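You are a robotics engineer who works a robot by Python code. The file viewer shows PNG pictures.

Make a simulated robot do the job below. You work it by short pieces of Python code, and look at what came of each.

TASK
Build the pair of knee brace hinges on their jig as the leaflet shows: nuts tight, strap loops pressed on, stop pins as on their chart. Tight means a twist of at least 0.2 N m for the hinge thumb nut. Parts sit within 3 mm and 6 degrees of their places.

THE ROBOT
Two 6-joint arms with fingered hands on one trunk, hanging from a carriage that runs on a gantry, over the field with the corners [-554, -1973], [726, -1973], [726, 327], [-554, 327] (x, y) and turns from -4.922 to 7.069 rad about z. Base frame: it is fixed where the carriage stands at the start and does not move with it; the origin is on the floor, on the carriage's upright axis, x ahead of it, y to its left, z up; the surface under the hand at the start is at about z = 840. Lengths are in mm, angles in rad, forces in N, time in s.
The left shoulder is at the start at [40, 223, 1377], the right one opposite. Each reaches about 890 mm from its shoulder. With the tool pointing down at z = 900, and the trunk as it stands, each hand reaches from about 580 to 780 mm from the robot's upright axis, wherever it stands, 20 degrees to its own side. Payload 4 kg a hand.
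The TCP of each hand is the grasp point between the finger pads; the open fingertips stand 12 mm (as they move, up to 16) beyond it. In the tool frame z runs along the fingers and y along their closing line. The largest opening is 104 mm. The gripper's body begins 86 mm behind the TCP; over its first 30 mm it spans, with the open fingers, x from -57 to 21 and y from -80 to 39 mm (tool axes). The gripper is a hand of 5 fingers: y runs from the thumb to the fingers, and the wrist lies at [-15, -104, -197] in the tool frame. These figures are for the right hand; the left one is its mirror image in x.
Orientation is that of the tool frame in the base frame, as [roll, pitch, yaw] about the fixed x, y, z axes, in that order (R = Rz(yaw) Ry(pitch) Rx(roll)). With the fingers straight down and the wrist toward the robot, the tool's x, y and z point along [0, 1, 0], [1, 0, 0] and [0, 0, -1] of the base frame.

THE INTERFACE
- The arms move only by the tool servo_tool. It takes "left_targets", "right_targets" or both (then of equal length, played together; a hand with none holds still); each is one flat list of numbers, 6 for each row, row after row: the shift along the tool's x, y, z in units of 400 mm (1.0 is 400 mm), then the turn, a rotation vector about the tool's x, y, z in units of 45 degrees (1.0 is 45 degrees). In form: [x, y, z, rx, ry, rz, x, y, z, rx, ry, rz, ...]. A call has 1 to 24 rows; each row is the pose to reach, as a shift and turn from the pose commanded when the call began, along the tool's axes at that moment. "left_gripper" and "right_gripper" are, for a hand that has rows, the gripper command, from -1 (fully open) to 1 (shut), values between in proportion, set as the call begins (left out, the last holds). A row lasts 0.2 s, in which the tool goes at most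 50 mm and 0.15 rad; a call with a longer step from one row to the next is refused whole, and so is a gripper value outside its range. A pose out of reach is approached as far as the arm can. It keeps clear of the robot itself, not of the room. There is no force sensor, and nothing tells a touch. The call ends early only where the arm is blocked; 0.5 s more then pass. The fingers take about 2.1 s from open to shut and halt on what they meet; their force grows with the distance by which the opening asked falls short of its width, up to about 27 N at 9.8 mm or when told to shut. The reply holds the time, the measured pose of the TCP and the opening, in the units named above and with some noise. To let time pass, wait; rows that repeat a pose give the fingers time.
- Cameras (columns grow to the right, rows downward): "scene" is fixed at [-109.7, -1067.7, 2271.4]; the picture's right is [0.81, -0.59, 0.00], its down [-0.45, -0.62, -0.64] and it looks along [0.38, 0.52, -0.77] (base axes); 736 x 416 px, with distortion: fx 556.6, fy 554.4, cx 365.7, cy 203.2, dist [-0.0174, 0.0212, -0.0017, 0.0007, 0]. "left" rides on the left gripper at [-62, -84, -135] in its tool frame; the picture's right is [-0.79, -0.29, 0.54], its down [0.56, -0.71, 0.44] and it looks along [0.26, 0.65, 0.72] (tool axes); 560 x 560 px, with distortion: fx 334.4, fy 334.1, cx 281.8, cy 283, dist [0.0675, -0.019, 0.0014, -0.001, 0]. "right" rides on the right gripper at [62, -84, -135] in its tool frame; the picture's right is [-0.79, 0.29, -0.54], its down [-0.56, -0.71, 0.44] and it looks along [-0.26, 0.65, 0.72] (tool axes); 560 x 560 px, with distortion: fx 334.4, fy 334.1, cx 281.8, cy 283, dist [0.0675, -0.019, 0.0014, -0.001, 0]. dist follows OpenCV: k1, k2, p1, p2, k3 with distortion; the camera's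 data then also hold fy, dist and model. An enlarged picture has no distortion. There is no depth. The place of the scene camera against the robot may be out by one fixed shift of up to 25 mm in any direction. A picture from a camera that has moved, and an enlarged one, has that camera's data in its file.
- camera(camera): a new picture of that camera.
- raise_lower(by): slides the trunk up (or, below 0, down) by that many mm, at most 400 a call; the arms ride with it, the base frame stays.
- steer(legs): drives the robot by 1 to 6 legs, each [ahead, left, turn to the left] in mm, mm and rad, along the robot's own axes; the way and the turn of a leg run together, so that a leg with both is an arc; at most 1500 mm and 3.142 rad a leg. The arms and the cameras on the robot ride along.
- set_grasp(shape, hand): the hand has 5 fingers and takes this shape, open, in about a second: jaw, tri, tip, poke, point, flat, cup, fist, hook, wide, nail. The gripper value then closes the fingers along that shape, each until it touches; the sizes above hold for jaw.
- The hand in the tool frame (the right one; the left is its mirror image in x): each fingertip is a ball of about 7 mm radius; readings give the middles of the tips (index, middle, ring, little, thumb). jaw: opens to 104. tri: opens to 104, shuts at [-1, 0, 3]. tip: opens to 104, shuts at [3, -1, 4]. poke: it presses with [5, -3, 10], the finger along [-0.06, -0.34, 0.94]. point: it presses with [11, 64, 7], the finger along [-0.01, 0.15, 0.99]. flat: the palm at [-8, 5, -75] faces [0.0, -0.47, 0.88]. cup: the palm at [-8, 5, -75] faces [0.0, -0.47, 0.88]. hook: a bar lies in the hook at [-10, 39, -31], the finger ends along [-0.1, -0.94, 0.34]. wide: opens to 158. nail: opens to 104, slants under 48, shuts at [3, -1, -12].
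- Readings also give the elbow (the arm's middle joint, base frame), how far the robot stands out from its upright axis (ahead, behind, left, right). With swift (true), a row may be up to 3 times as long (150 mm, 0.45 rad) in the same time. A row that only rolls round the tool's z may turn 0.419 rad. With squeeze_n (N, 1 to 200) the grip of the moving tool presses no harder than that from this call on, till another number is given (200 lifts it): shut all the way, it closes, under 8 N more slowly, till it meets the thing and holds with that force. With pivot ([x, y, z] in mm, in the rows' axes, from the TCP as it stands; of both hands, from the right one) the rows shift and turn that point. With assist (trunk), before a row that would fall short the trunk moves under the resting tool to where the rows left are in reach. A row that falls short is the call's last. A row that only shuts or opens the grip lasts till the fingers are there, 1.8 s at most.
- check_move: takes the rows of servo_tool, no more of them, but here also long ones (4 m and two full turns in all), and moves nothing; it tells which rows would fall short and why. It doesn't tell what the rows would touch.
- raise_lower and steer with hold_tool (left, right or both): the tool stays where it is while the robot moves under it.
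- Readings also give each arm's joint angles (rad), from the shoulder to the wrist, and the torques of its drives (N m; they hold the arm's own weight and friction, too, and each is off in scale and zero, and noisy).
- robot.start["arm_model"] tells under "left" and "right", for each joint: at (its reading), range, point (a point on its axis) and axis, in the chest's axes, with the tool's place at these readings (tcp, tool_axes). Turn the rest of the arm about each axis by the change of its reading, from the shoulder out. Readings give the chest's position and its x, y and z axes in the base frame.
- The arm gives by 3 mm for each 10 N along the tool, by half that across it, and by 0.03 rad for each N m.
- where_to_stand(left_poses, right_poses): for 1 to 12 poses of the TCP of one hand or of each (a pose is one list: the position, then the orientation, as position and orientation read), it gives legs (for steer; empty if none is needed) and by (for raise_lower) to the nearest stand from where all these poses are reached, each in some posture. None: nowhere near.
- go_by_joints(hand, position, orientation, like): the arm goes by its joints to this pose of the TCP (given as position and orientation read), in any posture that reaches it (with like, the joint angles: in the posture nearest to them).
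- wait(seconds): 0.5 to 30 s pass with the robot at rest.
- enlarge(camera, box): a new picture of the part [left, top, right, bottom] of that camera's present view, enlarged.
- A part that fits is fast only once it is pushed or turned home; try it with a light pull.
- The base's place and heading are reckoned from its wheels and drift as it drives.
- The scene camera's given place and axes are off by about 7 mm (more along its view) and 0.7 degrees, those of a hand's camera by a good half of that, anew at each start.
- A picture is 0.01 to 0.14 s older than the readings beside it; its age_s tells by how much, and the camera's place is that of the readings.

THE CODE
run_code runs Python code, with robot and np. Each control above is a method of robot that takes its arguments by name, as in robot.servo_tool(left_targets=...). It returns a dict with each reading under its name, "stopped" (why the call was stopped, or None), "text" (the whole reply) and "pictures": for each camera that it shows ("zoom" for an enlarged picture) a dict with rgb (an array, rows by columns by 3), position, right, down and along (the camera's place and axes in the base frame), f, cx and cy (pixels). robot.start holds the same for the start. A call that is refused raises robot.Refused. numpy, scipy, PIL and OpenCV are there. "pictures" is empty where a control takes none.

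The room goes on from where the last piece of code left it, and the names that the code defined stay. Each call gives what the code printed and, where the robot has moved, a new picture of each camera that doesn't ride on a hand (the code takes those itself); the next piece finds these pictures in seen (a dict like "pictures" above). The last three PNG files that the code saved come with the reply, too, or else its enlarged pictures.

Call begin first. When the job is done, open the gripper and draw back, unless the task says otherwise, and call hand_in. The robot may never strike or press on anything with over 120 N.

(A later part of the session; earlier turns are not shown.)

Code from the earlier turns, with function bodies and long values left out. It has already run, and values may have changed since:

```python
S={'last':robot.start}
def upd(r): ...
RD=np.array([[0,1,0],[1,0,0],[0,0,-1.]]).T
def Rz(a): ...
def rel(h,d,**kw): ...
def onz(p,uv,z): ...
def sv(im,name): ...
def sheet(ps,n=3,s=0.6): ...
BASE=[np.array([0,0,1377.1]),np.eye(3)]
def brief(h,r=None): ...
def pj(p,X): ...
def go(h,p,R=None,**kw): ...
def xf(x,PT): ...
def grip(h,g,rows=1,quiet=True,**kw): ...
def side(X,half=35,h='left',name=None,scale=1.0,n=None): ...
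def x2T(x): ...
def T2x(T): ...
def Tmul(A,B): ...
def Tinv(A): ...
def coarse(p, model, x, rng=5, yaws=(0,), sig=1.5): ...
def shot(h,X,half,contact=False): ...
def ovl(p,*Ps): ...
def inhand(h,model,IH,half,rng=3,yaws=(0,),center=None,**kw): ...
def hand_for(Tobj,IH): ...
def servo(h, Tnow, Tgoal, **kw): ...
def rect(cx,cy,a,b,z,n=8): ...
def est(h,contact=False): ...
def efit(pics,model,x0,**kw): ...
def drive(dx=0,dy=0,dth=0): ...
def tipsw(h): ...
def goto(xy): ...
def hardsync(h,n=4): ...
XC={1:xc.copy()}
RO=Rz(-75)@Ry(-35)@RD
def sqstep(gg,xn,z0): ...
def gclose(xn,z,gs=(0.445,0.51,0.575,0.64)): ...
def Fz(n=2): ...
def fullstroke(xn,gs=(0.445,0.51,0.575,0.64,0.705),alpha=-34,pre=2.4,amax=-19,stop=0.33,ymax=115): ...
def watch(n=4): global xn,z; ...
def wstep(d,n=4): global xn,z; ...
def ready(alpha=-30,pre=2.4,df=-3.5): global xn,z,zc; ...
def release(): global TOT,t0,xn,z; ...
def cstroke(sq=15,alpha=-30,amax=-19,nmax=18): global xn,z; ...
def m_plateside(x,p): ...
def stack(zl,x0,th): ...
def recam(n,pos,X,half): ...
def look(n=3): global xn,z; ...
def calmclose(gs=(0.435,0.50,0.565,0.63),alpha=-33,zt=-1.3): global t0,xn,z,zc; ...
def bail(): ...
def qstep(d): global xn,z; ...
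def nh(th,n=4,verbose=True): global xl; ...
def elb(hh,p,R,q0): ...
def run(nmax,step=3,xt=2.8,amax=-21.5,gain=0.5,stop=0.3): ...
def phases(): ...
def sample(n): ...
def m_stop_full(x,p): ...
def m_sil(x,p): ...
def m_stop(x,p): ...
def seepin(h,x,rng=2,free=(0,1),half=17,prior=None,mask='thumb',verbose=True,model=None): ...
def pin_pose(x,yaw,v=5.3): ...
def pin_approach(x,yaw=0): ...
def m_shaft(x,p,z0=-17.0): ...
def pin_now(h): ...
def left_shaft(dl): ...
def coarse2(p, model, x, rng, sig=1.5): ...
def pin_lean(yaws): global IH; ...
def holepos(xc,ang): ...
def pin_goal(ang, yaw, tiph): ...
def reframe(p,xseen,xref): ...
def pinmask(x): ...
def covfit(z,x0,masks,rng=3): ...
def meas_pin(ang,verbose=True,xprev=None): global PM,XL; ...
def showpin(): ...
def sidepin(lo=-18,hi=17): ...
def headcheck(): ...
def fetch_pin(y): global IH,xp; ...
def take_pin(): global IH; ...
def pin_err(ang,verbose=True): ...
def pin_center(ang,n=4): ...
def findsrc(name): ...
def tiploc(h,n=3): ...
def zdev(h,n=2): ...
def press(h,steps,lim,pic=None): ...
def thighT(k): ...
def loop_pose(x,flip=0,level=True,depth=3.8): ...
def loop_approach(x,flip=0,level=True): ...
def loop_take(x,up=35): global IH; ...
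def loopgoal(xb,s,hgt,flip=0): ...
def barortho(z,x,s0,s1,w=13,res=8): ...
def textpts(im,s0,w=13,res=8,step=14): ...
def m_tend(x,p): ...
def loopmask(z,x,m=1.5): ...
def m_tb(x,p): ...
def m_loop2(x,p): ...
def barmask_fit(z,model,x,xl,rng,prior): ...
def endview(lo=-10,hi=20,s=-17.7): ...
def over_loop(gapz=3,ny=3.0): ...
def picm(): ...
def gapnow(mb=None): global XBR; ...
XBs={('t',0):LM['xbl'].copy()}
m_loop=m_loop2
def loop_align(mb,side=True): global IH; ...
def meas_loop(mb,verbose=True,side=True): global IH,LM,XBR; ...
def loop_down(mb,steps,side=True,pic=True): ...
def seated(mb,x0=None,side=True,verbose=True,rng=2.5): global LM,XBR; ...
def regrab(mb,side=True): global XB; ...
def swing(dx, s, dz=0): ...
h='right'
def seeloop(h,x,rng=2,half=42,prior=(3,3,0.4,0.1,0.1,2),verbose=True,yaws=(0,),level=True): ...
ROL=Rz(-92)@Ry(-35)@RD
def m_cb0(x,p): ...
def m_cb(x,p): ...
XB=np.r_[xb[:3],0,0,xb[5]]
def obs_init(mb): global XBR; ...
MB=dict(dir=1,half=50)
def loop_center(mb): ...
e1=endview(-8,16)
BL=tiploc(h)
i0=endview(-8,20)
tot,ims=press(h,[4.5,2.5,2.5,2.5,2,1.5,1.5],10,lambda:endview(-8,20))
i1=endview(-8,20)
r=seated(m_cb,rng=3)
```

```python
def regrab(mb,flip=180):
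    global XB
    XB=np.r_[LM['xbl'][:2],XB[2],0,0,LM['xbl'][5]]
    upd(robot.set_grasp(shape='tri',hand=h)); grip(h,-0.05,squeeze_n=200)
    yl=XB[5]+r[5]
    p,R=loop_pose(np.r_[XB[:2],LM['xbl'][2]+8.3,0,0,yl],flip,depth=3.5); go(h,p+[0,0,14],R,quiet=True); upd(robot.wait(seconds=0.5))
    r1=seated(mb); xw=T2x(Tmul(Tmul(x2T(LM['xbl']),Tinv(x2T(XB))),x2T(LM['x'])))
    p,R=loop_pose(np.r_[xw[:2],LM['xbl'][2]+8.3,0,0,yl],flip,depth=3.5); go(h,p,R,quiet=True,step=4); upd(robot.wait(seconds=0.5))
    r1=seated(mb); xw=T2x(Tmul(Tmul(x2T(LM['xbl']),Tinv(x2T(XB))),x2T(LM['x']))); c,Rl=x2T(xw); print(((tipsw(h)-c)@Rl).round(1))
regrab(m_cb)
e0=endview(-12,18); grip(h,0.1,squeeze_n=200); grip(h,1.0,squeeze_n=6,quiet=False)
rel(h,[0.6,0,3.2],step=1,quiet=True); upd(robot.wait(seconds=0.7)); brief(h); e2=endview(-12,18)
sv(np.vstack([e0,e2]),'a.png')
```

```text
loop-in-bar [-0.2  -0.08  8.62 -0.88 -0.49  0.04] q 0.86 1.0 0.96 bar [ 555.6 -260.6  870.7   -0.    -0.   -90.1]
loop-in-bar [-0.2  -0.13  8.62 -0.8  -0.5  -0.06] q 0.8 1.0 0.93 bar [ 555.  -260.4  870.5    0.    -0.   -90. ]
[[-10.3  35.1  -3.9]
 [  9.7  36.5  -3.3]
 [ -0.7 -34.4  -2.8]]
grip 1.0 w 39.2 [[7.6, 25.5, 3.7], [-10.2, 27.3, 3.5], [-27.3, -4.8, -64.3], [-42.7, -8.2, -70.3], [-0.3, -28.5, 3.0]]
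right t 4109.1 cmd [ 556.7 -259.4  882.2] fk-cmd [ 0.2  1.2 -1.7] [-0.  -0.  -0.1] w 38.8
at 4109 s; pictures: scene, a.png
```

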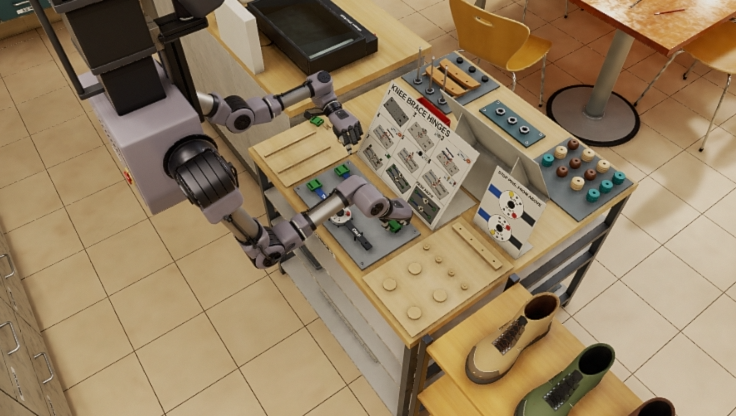

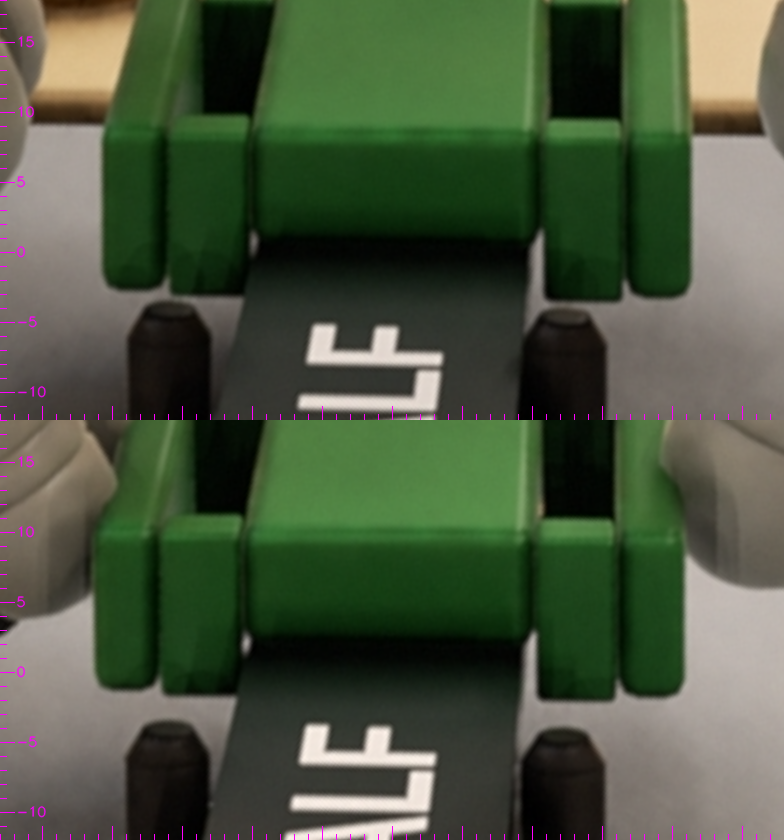

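```python
rel(h,[0.1,0,-3.0],step=1,quiet=True); upd(robot.wait(seconds=0.5))
grip(h,-0.05,squeeze_n=200); rel(h,[0,0,20],step=6,quiet=True); rel(h,[0,-20,22],step=10,quiet=True); upd(robot.wait(seconds=0.5))
MB['follow']=1; r=seated(m_cb); MB['follow']=0; sv(LM['ov'],'a.png'); XBs[('c',1)]=LM['xbl'].copy()
zr=side(XC[1][:3]+[0,-30,-5],75,h='left',n=700); sv(zr['up'],'b.png')
```

```text
loop-in-bar [ 0.14  0.16  8.49 -0.4  -0.53  0.45] q 0.83 0.96 0.99 bar [ 555.7 -260.5  871.     0.    -0.   -90. ]
at 4116 s; pictures: scene, a.png, b.png
```

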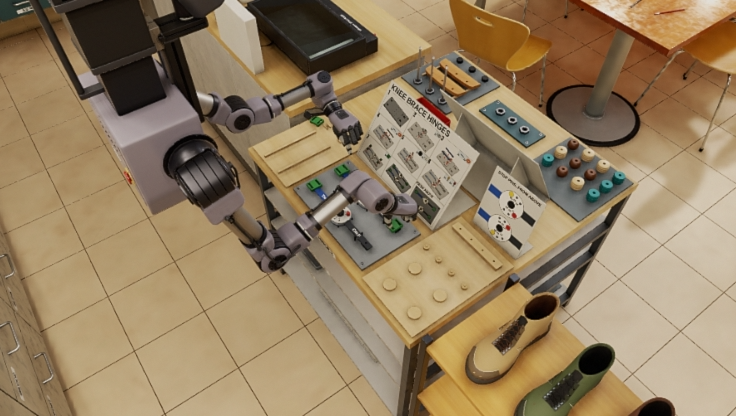

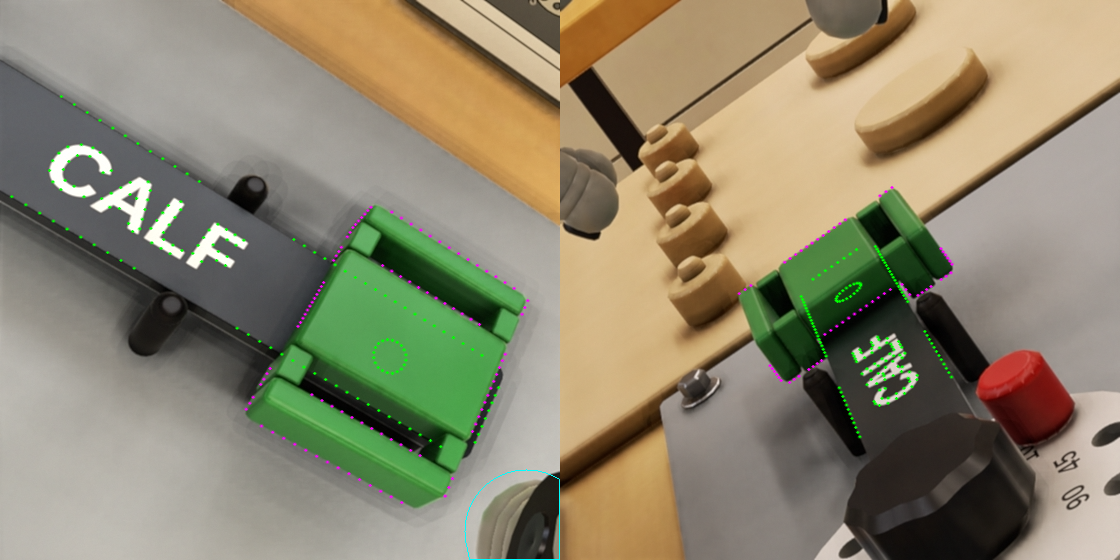

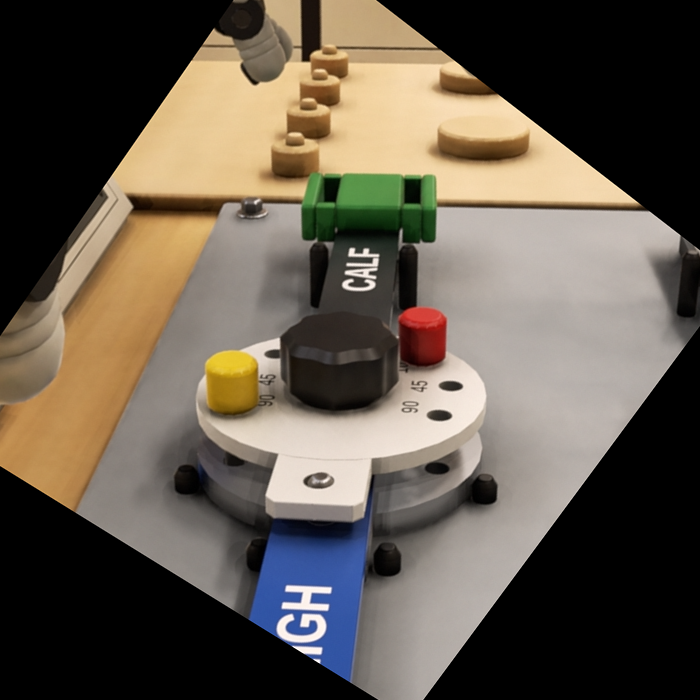

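```python
go(h,BASE[0]*[1,1,0]+[520,-290,975],RD,quiet=True)
go('left',BASE[0]*[1,1,0]+[455,140,985],RO,quiet=True)
goto([0,268]); drive(0,0,np.radians(30)); hardsync('right',3); hardsync('left',2)
grip(h,0.08,squeeze_n=200)
xL=np.r_[629,307,860.3,0,0,16.]
p,R=loop_pose(xL,flip=90); go(h,p+[0,0,65],R,quiet=True); upd(robot.wait(seconds=0.5))
xL,z1=seeloop(h,xL,rng=7,yaws=(-4,0,4),half=48); assert S['q']>0.6
p,R=loop_pose(xL,flip=90); go(h,p+[0,0,35],R,quiet=True); upd(robot.wait(seconds=0.5))
xL,z2=seeloop(h,xL,rng=2,half=48)
p,R=loop_pose(xL,flip=90); go(h,p+[0,0,16],R,quiet=True,step=8); upd(robot.wait(seconds=0.5))
xL,z3=seeloop(h,xL,rng=2,half=55); c,Rl=x2T(xL); print(((tipsw(h)-c)@Rl).round(1),tipsw(h).round(1))
sv(np.hstack([z1['ov'],z2['ov'],z3['ov']]),'a.png')
```

```text
base [  -0.1  269.1 1377.1] -0.01
base [  -0.1  268.8 1377.1] 29.95
loop [627.72 306.02 864.86   0.     0.    16.26] q 0.77
loop [627.65 306.05 862.2    0.     0.    16.66] q 0.65
loop [627.71 306.38 863.68   0.     0.    16.58] q 0.81
[[ 31.6   9.2   9.8]
 [ 30.9  -9.4  10.1]
 [-32.3   0.7  10.1]] [[655.4 324.3 873.4]
 [660.  306.2 873.8]
 [596.6 297.8 873.8]]
at 4131 s; pictures: scene, a.png
```

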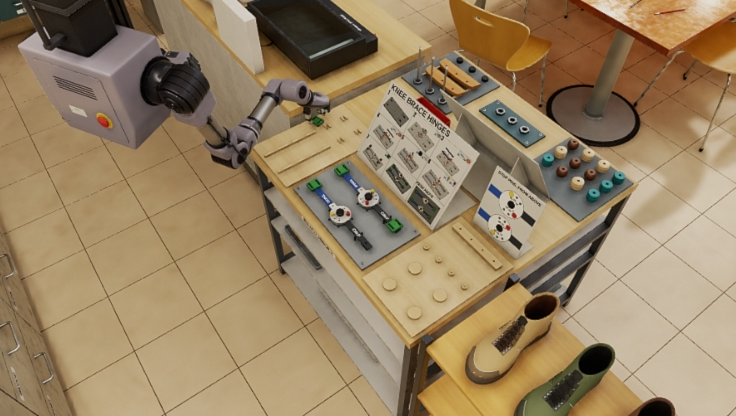

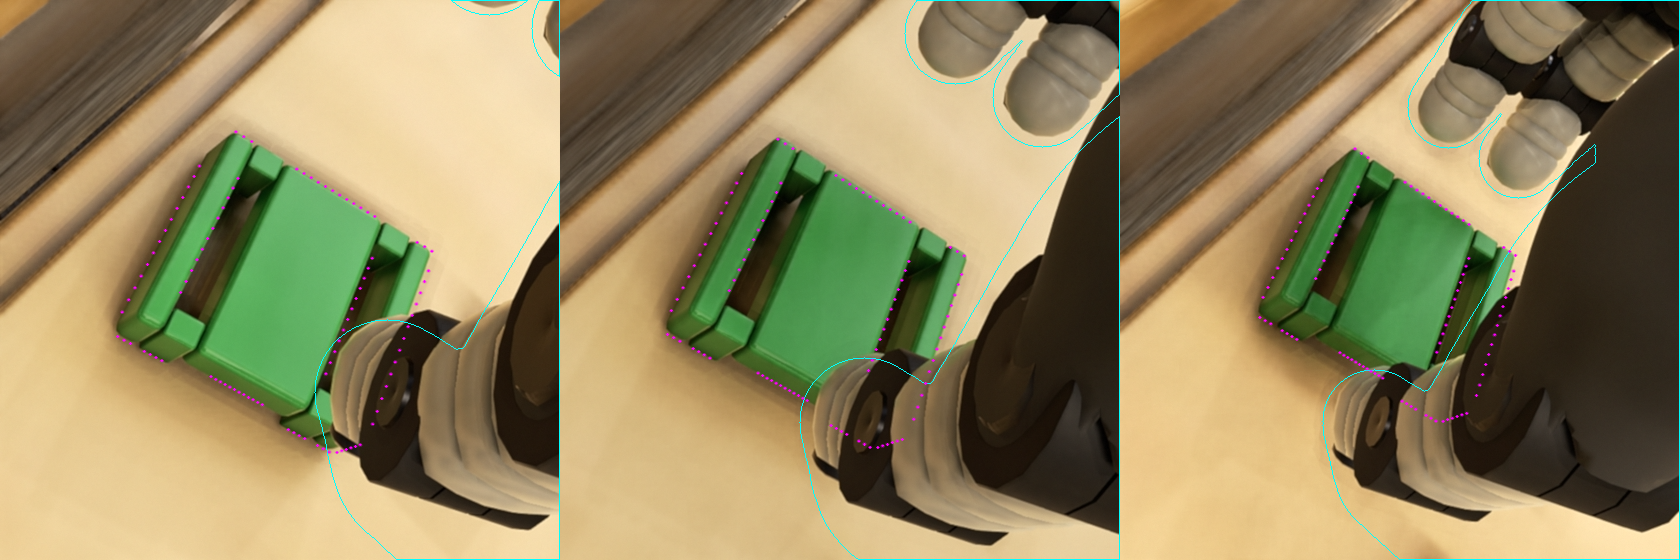

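```python
x0=np.r_[xL[:3],0,0,xL[5]]; x0[:3]=onz(z3,pj(z3,x0[:3])[0],860.8)
xL=efit([z3],m_loop,x0,free=[0,1,5],search=(1.2,0.6,0.4))
p,R=loop_pose(xL,flip=90,depth=3.3); go(h,p,R,quiet=True,step=4); upd(robot.wait(seconds=0.5)); brief(h)
za=shot(h,xL[:3],45)
grip(h,0.22,squeeze_n=200); grip(h,1.0,squeeze_n=7,quiet=False)
IH=Tmul(Tinv(est(h)),x2T(np.r_[xL[:3],0,0,xL[5]]))
rel(h,[0,0,6],step=2,quiet=True); rel(h,[0,0,14],step=5,quiet=True); upd(robot.wait(seconds=0.5))
IH,z2=inhand(h,m_loop,IH,40,rng=3,yaws=(-4,0,4),prior=[3,3,0.3,2,2,4]); print(S['last'][h+'_fingertips']); sv(np.hstack([za['rgb'],z2['ov']]),'a.png')
```

```text
fit [629.83 306.31 860.8    0.     0.    16.62] n 72 good 0.75 med 0.049
right t 4133.3 cmd [630.  307.4 861. ] fk-cmd [ 0.1  0.2 -0.4] [-0.2 -0.  -0. ] w 47.4  
grip 1.0 w 33.7 [[8.5, 22.5, 4.0], [-10.0, 23.8, 3.8], [-27.1, -6.3, -64.0], [-42.5, -8.8, -68.9], [-0.1, -24.4, 2.9]]
fit [630.13 305.89 880.68   1.1   -0.4   15.11] n 36 good 0.89 med 0.013
in hand [-1.37 -0.27  0.14] change [-0.34  0.25 -0.01] [-0.42  1.11  1.5 ]
[[8.5, 22.5, 4.0], [-10.0, 23.8, 3.8], [-26.5, -5.3, -66.5], [-43.0, -6.6, -71.1], [-0.1, -24.4, 2.9]]
at 4140 s; pictures: scene, a.png
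```

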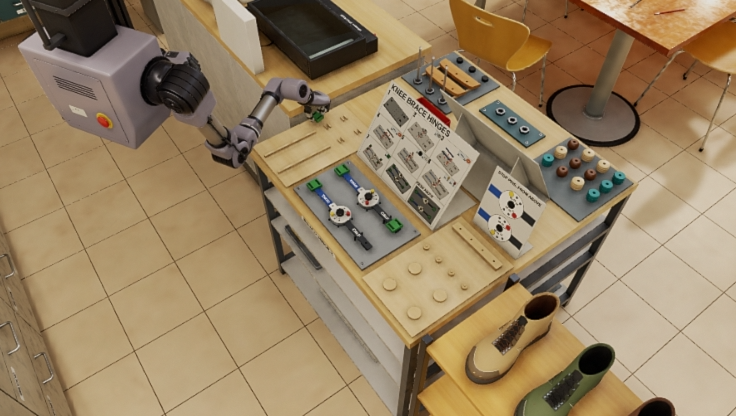

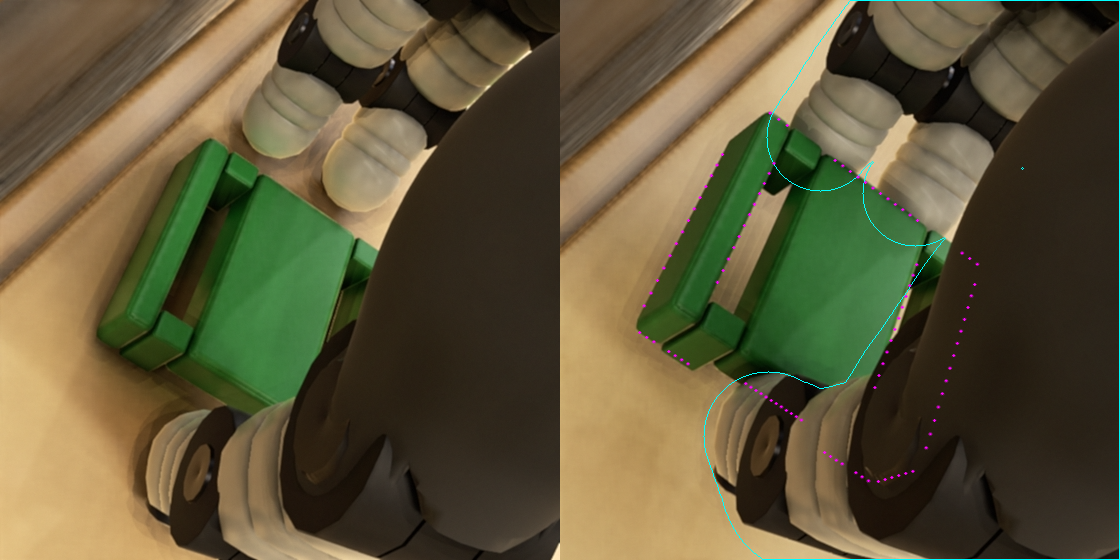

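```python
rel(h,[0,0,18],quiet=True,step=8)
go(h,*hand_for((np.array([588,215,895.]),Rz(88)),IH),quiet=True,step=15); upd(robot.wait(seconds=0.5))
z=shot(h,[588,215,860],70); sv(ovl(z,xf(np.r_[588,215,848.3,0,0,88],rect(0,0,17.7,21.4,0))[0]),'b.png')
go(h,*hand_for((np.array([588,215,864.]),Rz(88)),IH),quiet=True,step=5); z0=zdev(h,2)
for dz in (2.2,1,0.8):
    rel(h,[0,0,-dz],quiet=True,step=1); print(round(zdev(h)-z0,2),S['last']['right_width'])
grip(h,0.2,squeeze_n=200); rel(h,[0,0,45],step=6,quiet=True); grip(h,-0.08,squeeze_n=200)
xL=np.r_[588,215,860.3,0,0,88]
p,R=loop_pose(xL); go(h,p+[0,0,45],R,quiet=True); upd(robot.wait(seconds=0.5))
xL,z1=seeloop(h,xL,rng=4,yaws=(-3,0,3))
xL=loop_approach(xL)
```

```text
0.08 33.7
0.57 33.7
1.37 33.7
loop [587.34 214.32 860.36   0.     0.    88.16] q 0.84
loop [587.6  214.76 860.76   0.     0.    88.26] q 0.84
loop [587.27 214.71 860.32   0.     0.    88.54] q 0.86
loop [587.43 214.4  860.12   0.     0.    88.43] q 0.86
tips in loop frame [[  9.7 -35.3  -3.9]
 [ -8.6 -35.1  -4.1]
 [  0.7  35.8  -3. ]]
right t 4164.2 cmd [587.8 215.7 860. ] fk-cmd [ 0.1 -0.3 -0.2] [-0. -0. -0.] w 54.6
at 4164 s; pictures: scene, b.png, a.png
```

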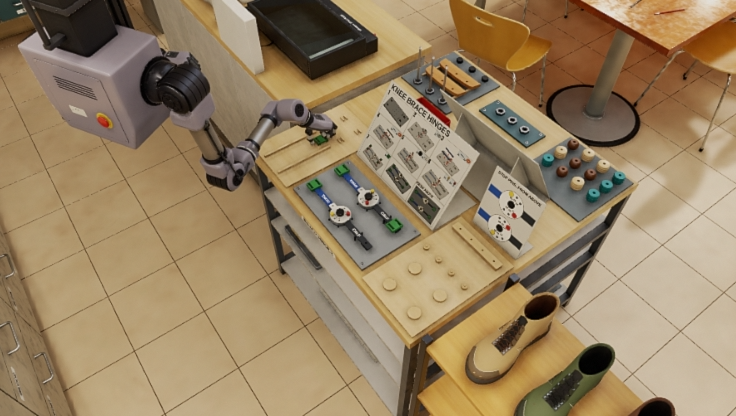

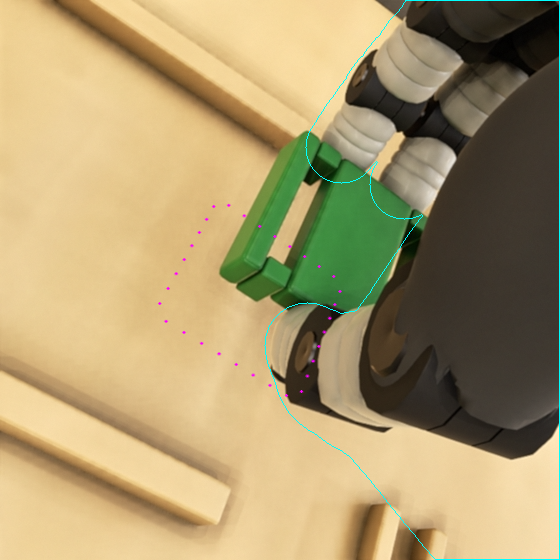

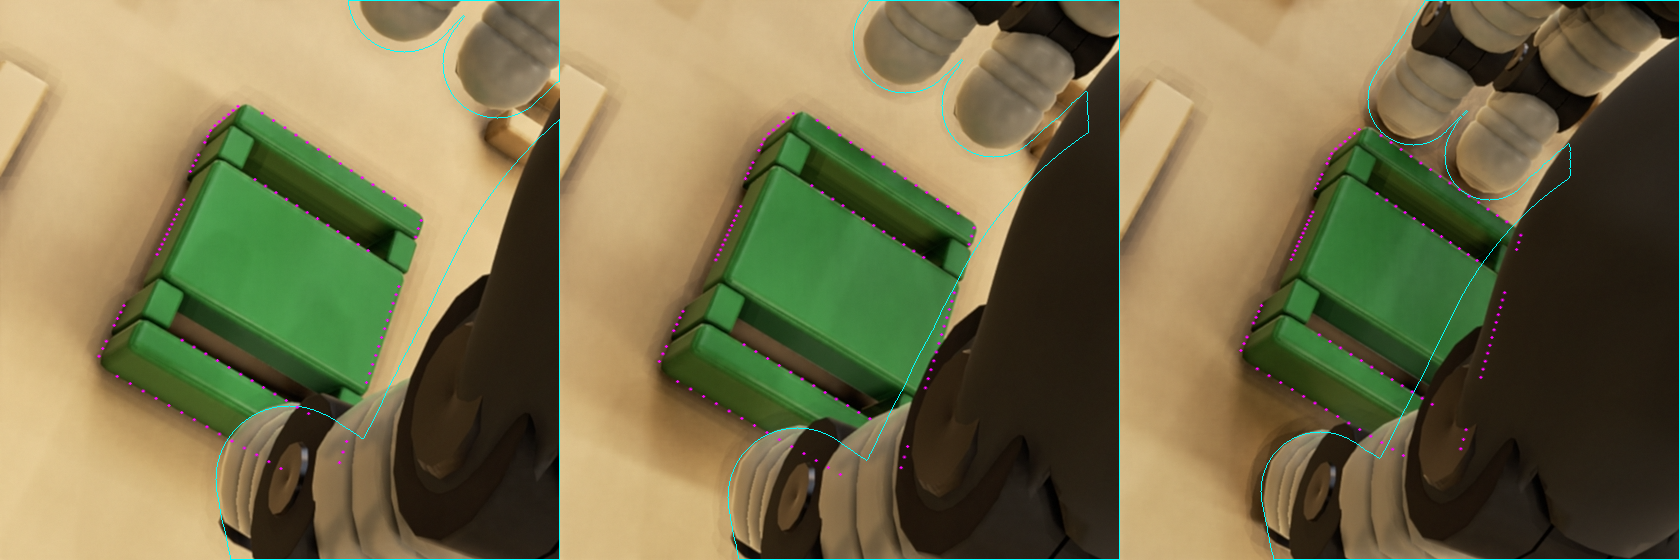

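```python
z2=loop_take(xL,up=40); assert S['q']>0.7 and 35<S['last']['right_width']<42
IH=(IH[0],IH[1]@Rz(180))
rel(h,[0,0,50],quiet=True,step=15)
th=np.arctan2(BASE[1][1,0],BASE[1][0,0]); drive(0,0,-th)
go(h,BASE[0]*[1,1,0]+[535,-280,950],RD,quiet=True)
goto([-91,10]); hardsync(h,3)
go('left',BASE[0]*[1,1,0]+[575,15,950],ROL,quiet=True); hardsync('left',2)
k=0
XB=np.r_[444.6,-260.5,870.8,0,0,-90.]
go(h,*hand_for(loopgoal(XB,45,30),IH),quiet=True); upd(robot.wait(seconds=0.5))
xl=T2x(Tmul(est(h),IH)); c,R=x2T(XB)
z=loopmask(shot(h,c+R@[-28,0,0],58),xl)
xb=efit([z],m_cb,coarse(z,m_cb,XB,rng=8,yaws=(-1.5,0,1.5)),search=(1.5,1,0.6,0.3),prior=[3,3,1,0.3,0.3,2]); XB=np.r_[xb[:3],0,0,xb[5]]
sv(np.hstack([z2['ov'],ovl(z,m_cb(xb,z)[0]),obs_init(m_cb)]),'a.png')
```

```text
grip 1.0 w 39.4 [[8.2, 25.9, 4.3], [-10.3, 26.5, 2.8], [-26.7, -5.0, -65.4], [-42.4, -7.6, -69.6], [0.4, -27.0, 3.2]]
fit [587.68 213.51 900.09  -0.21   1.03  89.1 ] n 53 good 0.94 med 0.018
in hand [-2.1  -0.05 -0.14] change [-0.84  0.31 -0.01] [-0.23 -1.04 -0.68]
[[8.2, 25.9, 4.3], [-10.3, 26.5, 2.8], [-26.7, -5.0, -65.4], [-42.4, -7.6, -69.6], [0.4, -27.0, 3.2]]
base [   0.   268.7 1377.1] -0.37
base [ -90.7   10.4 1377.1] -0.28
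fit [ 444.   -260.99  870.46   -0.83   -0.    -89.65] n 157 good 0.95 med 0.033
observer bar [ 445.08 -258.89  869.47    0.      0.04  -89.58] 1.0
at 4185 s; pictures: scene, a.png
```

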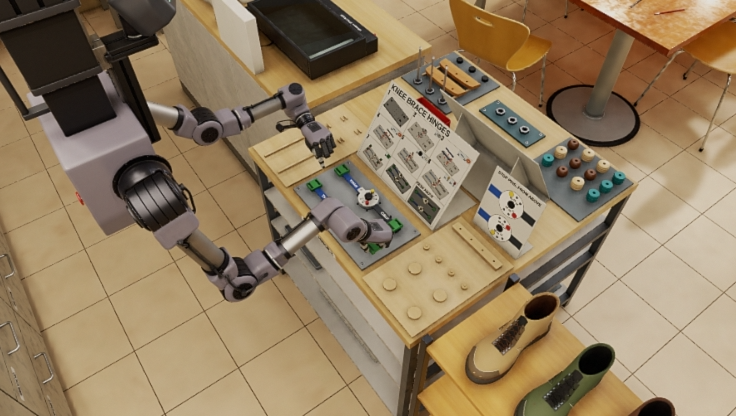

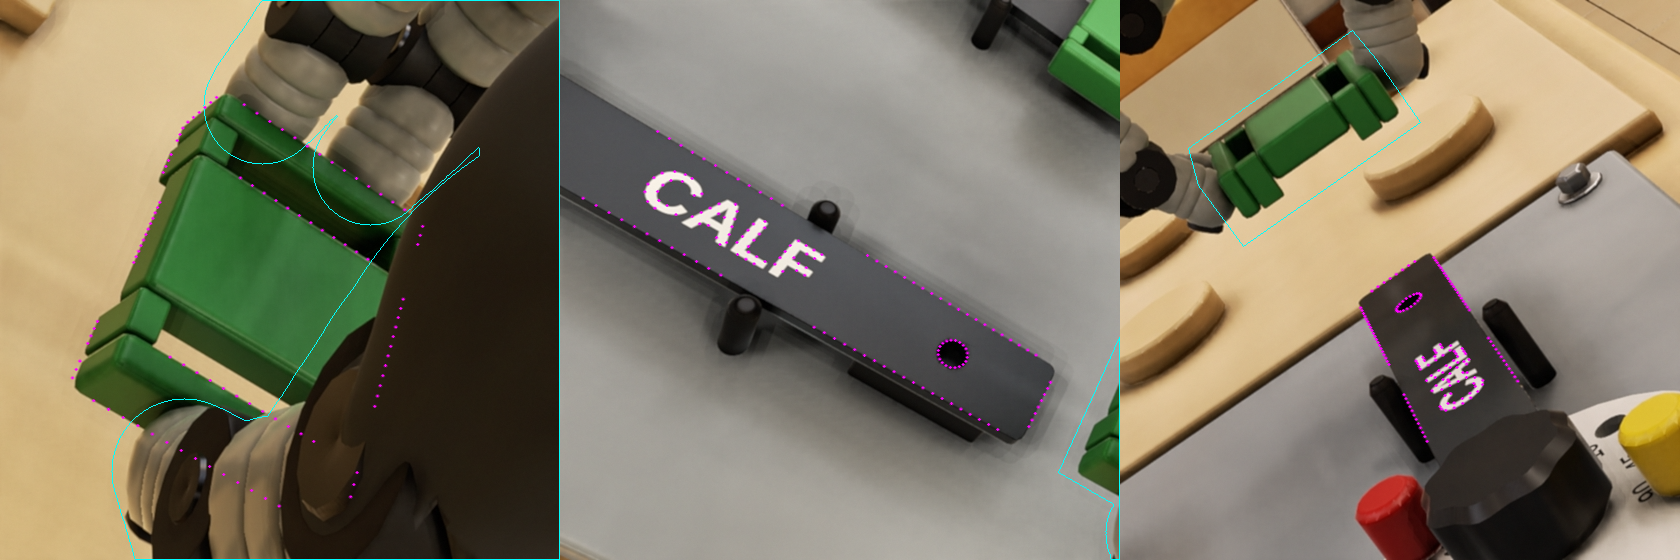

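```python
go(h,*hand_for(loopgoal(XB,0,22),IH),quiet=True,step=15); go(h,*hand_for(loopgoal(XB,0,8),IH),quiet=True,step=6); upd(robot.wait(seconds=0.5))
r=meas_loop(m_cb); IH=LM['IH']; r=meas_loop(m_cb); assert LM['q']>0.75
r=loop_center(m_cb); sv(endview(),'b.png'); sv(LM['ov'],'a.png')
```

```text
loop-in-bar [-0.32 -0.92 17.73 -0.38 -1.74 -0.82] prior [ 0.25  0.32 16.55  0.04 -0.04 -0.32] q 0.78 1.0 0.98 IH [-1.53 -1.3  -1.31] bar [-0.1  0.2 -0.2]
loop-in-bar [-0.31 -0.91 17.72 -0.38 -1.74 -0.83] prior [-0.32 -0.93 17.74 -0.38 -1.74 -0.83] q 0.8 1.0 0.98 IH [-1.53 -1.29 -1.29] bar [-0.1  0.2 -0.2]
loop-in-bar [ 0.03 -0.34 14.22 -0.04  0.4   0.02] prior [ 0.01 -0.1  13.85 -0.14 -0.69  0.18] q 0.91 1.0 0.96 IH [-1.53 -1.54 -1.68] bar [-0.   0.1 -0.3]
at 4189 s; pictures: scene, b.png, a.png
```

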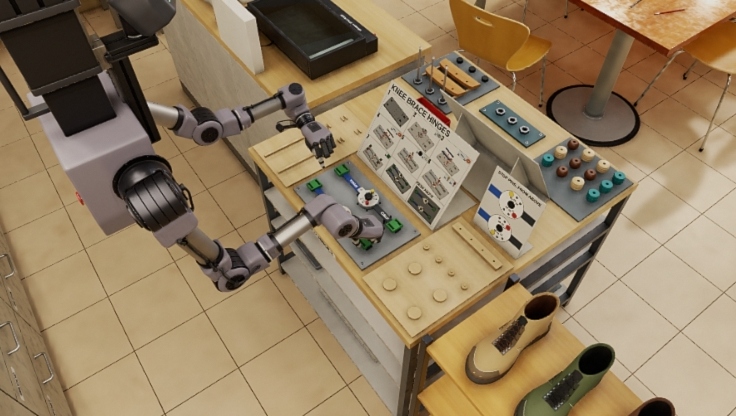

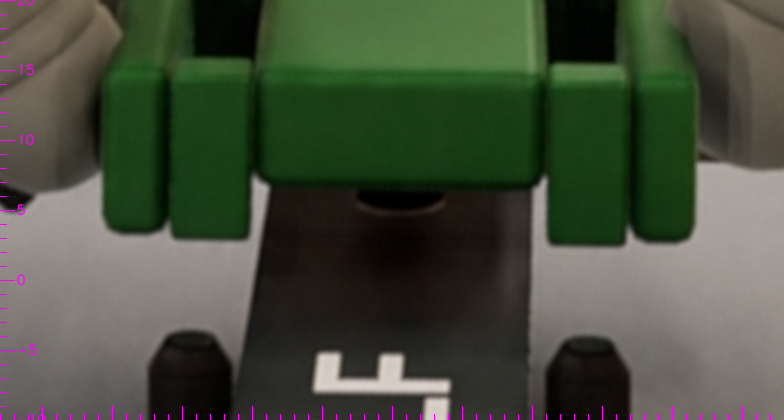

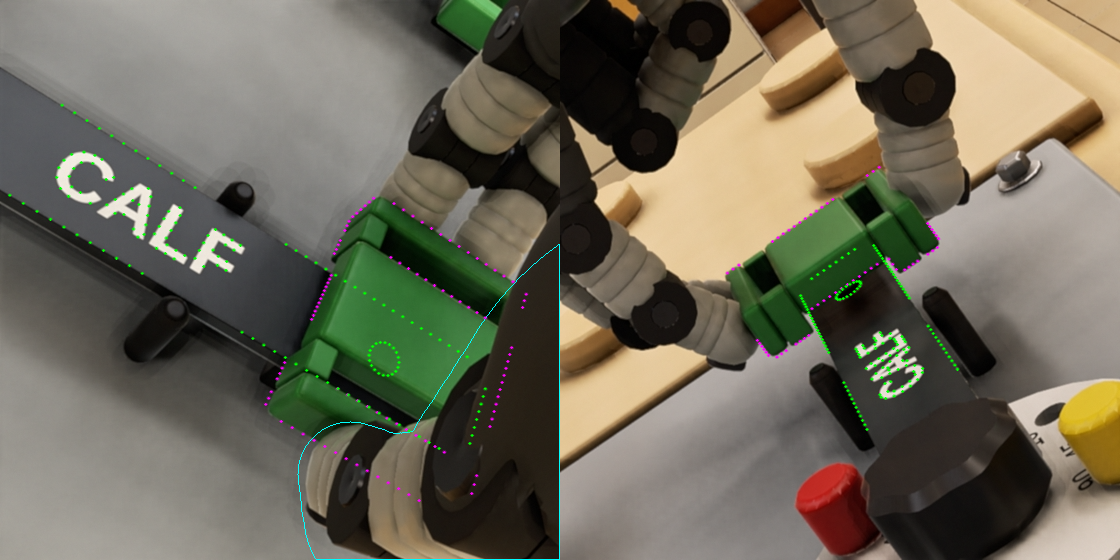

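```python
rel(h,[0.35,0,0],quiet=True)
r,ims=loop_down(m_cb,[r[2]-12.2,1.5,1.3,1,1,1]); sv(sheet(ims,2,1),'b.png'); sv(LM['ov'],'a.png')
```

```text
right t 4190.4 cmd [ 445.3 -259.2  880.6] fk-cmd [ 0.2 -1.3 -0.6] [-0.2 -0.1 -0.1] w 37.5  
loop-in-bar [-0.09 -0.41 11.99 -0.05  0.34 -0.06] prior [-0.06 -0.07 11.46 -0.14 -0.67  0.19] q 0.88 1.0 0.93 IH [-1.48 -1.64 -1.85] bar [ 0.1 -0.  -0.1]
right t 4191.6 cmd [ 445.3 -259.2  879.1] fk-cmd [ 0.8 -1.3  0.9] [-0.2 -0.3 -0.1] w 37.5  
loop-in-bar [-0.06 -0.4  10.87 -0.01  0.32  0.07] prior [-0.04 -0.08 10.36 -0.12 -0.67  0.25] q 0.87 1.0 0.94 IH [-1.49 -1.62 -1.81] bar [ 0.2  0.  -0.3]
right t 4192.9 cmd [ 445.3 -259.2  877.8] fk-cmd [ 0.8 -1.4  0.2] [-0.3 -0.2  0. ] w 37.2  
loop-in-bar [-0.11 -0.12  9.2  -0.62  1.53 -0.29] prior [-0.05 -0.06  8.9  -0.14 -0.68  0.22] q 0.87 1.0 0.92 IH [-1.45 -1.36 -1.61] bar [ 0.2 -0.  -0.2]
right t 4194.0 cmd [ 445.3 -259.2  876.8] fk-cmd [ 1.1 -0.3  0.9] [-0.1 -0.3  0. ] w 37.3  
loop-in-bar [-0.29 -0.08  8.61 -0.51 -0.03 -0.21] prior [-0.04  0.1   8.   -0.13 -0.66  0.24] q 0.89 1.0 0.93 IH [-1.26 -1.47 -1.91] bar [ 0.1  0.2 -0.2]
right t 4195.1 cmd [ 445.3 -259.2  875.8] fk-cmd [ 1.1 -0.8  1.3] [-0.3 -0.3 -0. ] w 37.3  
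loop-in-bar [-0.28 -0.13  8.66 -0.49 -0.58 -0.33] prior [ 0.05  0.09  7.86 -0.13 -0.68  0.19] q 0.88 1.0 0.94 IH [-1.17 -1.52 -2.1 ] bar [ 0.1  0.2 -1. ]
at 4195 s; pictures: scene, b.png, a.png
```

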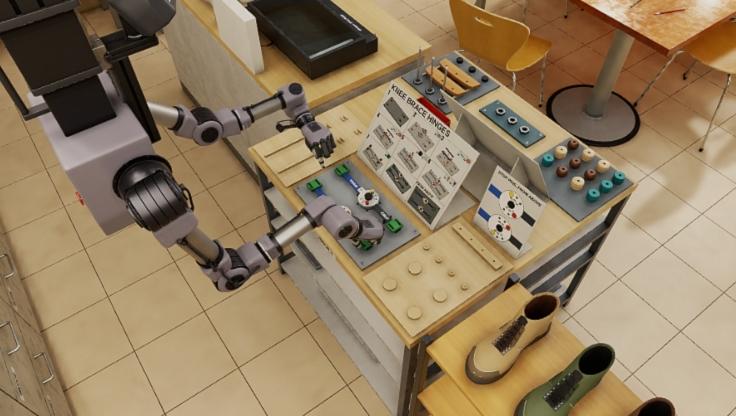

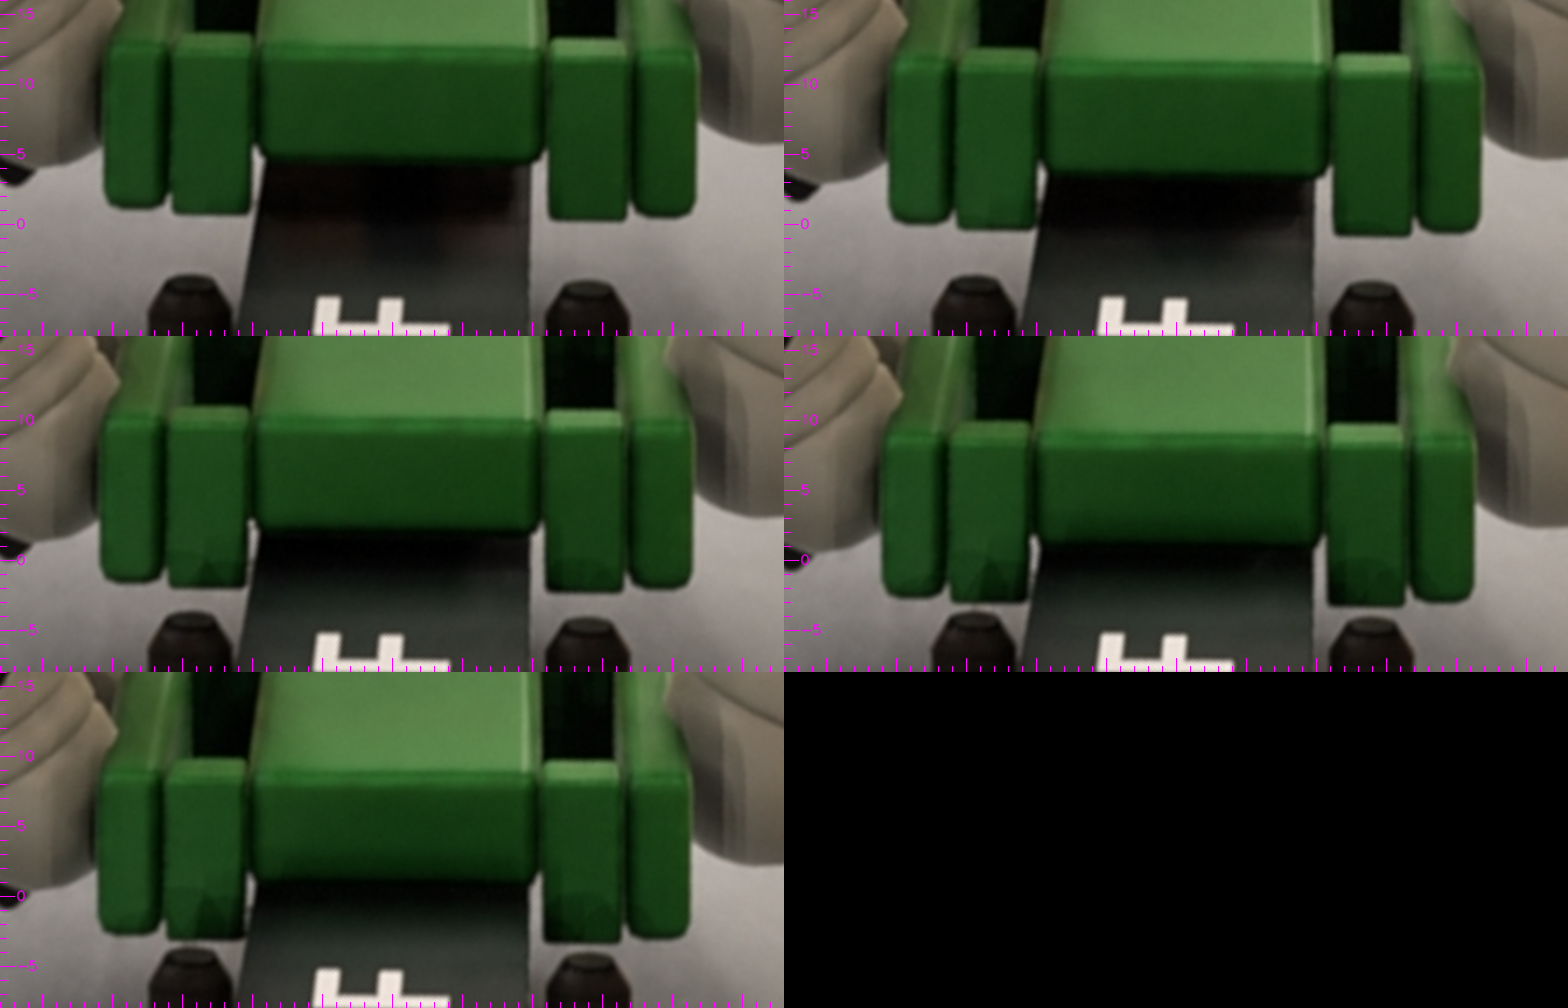

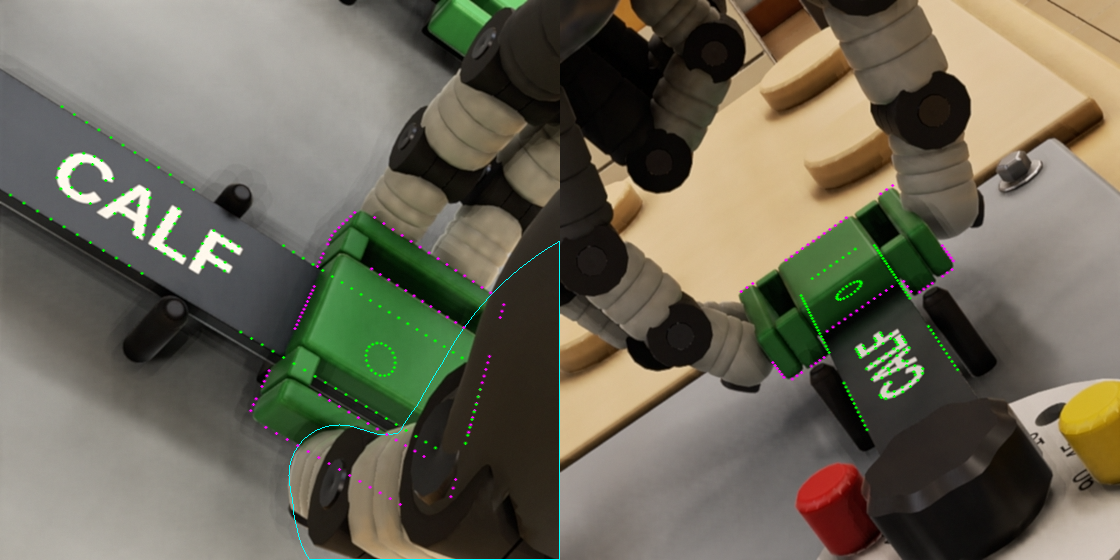

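```python
grip(h,0.0,squeeze_n=200); rel(h,[0,0,38],step=6,quiet=True)
upd(robot.set_grasp(shape='poke',hand=h)); grip(h,1.0,squeeze_n=200); BL=tiploc(h); print(BL)
r=seated(m_cb); assert r[2]<9 and np.abs(r[:2]).max()<0.7
over_loop(ny=3.5); i0=endview(-8,20)
tot,ims=press(h,[4.5,2.5,2.5,2.5,2,1.5,1.5],10,lambda:endview(-8,20))
rel(h,[0,0,tot+3],step=3,quiet=True); i1=endview(-8,20); rel(h,[0,0,30],step=6,quiet=True); upd(robot.wait(seconds=0.5))
sv(sheet([i0,ims[2],ims[-1],i1],2,1),'b.png')
MB['follow']=1; r=seated(m_cb,rng=3); MB['follow']=0; sv(LM['ov'],'a.png')
```

```text
[ 5.2 -1.8  3.1]
loop-in-bar [-0.1   0.1   8.63 -0.1  -0.61  0.26] q 0.84 1.0 0.99 bar [ 444.1 -261.1  870.6   -0.    -0.   -89.5]
down 4.5 give -0.88 tip [5.2, -1.8, 3.1]
down 7.0 give 0.28 tip [5.2, -1.8, 3.1]
down 9.5 give 2.89 tip [5.0, -0.4, 2.2]
down 12.0 give 5.4 tip [5.6, -1.5, 3.5]
down 14.0 give 7.44 tip [4.9, -2.3, 1.5]
down 15.5 give 9.57 tip [5.3, -1.0, 2.7]
down 17.0 give 11.09 tip [5.8, -1.5, 2.9]
loop-in-bar [-0.12  0.07  8.59 -0.33 -0.62  0.11] q 0.91 1.0 1.0 bar [ 444.8 -261.3  871.1   -0.    -0.   -89.4]
at 4223 s; pictures: scene, b.png, a.png
```

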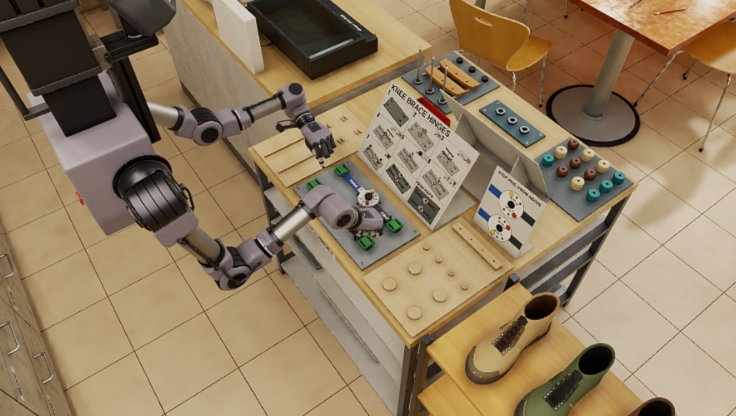

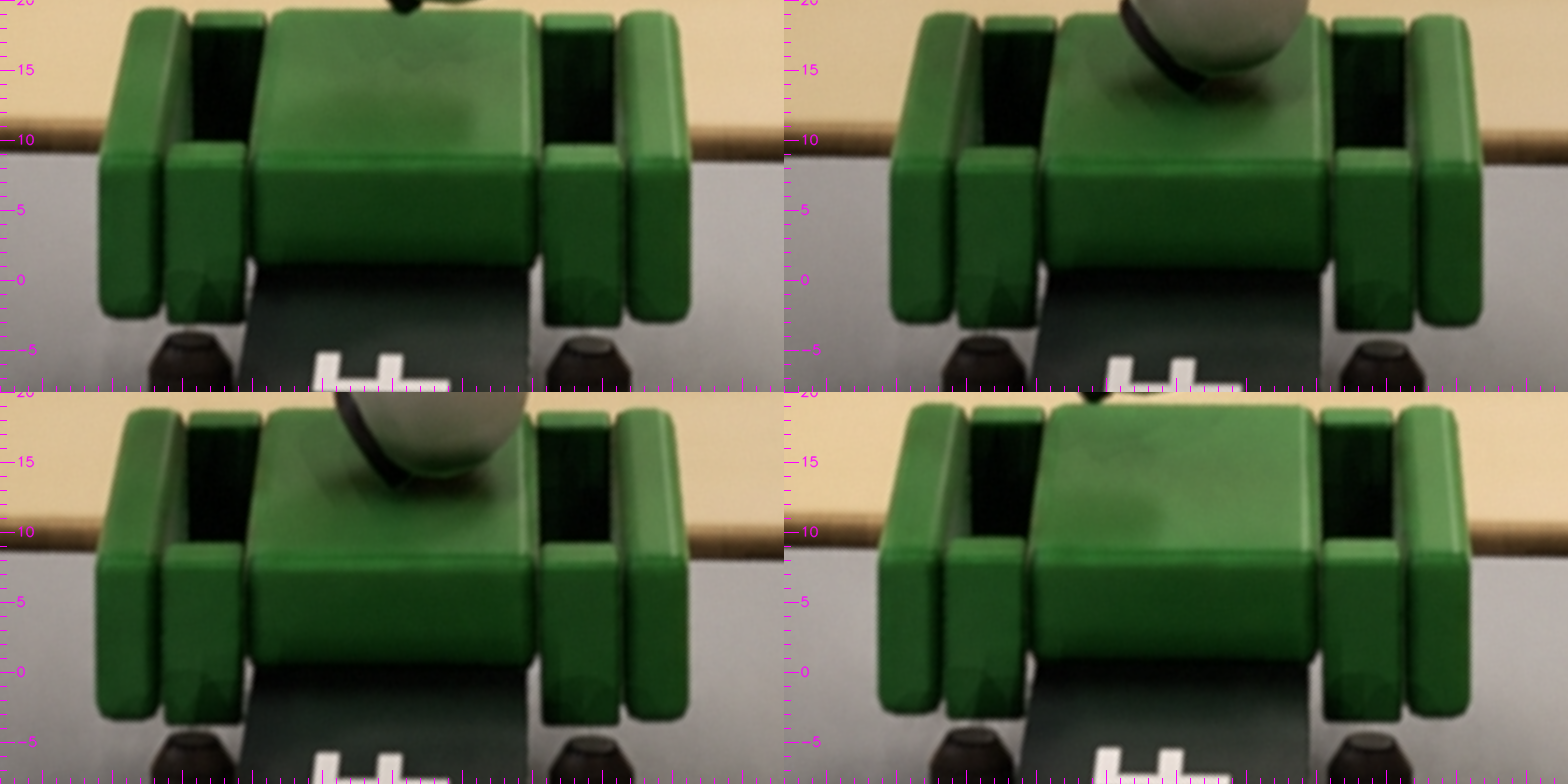

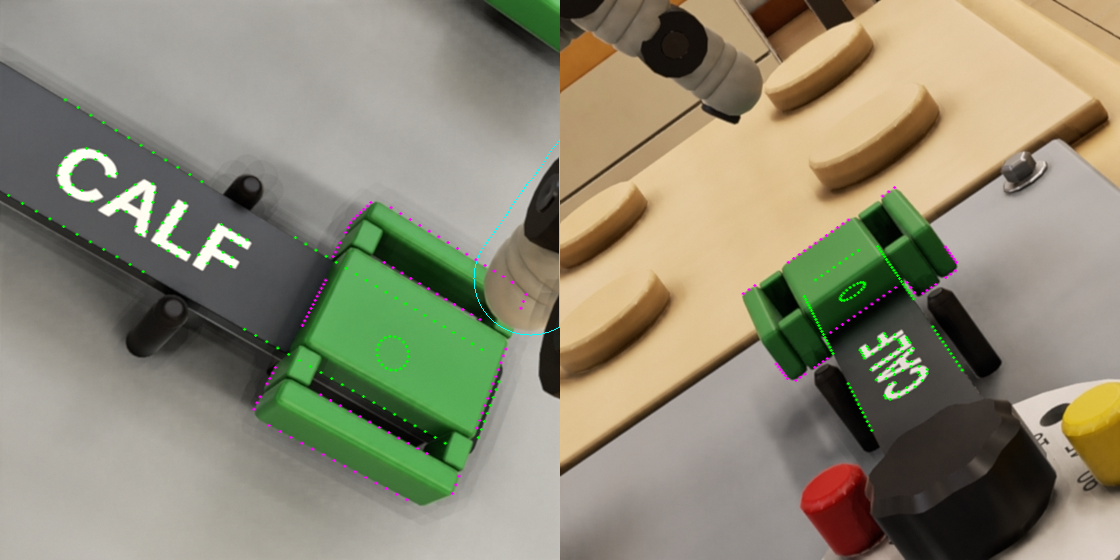

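```python
regrab(m_cb)
e0=endview(-12,18); grip(h,0.1,squeeze_n=200); grip(h,1.0,squeeze_n=6,quiet=False)
rel(h,[-0.7,0,3.5],step=1,quiet=True); upd(robot.wait(seconds=0.7)); brief(h); e2=endview(-12,18)
sv(np.vstack([e0,e2]),'a.png')
```

```text
loop-in-bar [-0.18 -0.03  8.61 -0.79 -0.59 -0.33] q 0.92 1.0 0.94 bar [ 444.6 -261.3  870.2   -0.     0.   -89.1]
loop-in-bar [-0.16 -0.04  8.6  -0.64 -0.6  -0.42] q 0.87 1.0 0.95 bar [ 444.4 -261.2  870.2    0.     0.   -89.1]
[[-10.2  35.   -3.7]
 [  8.9  35.2  -4.2]
 [ -0.1 -35.   -3.5]]
grip 1.0 w 38.5 [[7.7, 26.2, 4.1], [-10.3, 26.2, 4.2], [-26.7, -6.2, -64.0], [-42.2, -9.1, -68.9], [-0.5, -28.4, 2.8]]
right t 4234.6 cmd [ 444.4 -260.1  882. ] fk-cmd [ 1.4 -0.2 -0.6] [ 0.  -0.1 -0.1] w 38.2
at 4235 s; pictures: scene, a.png
```

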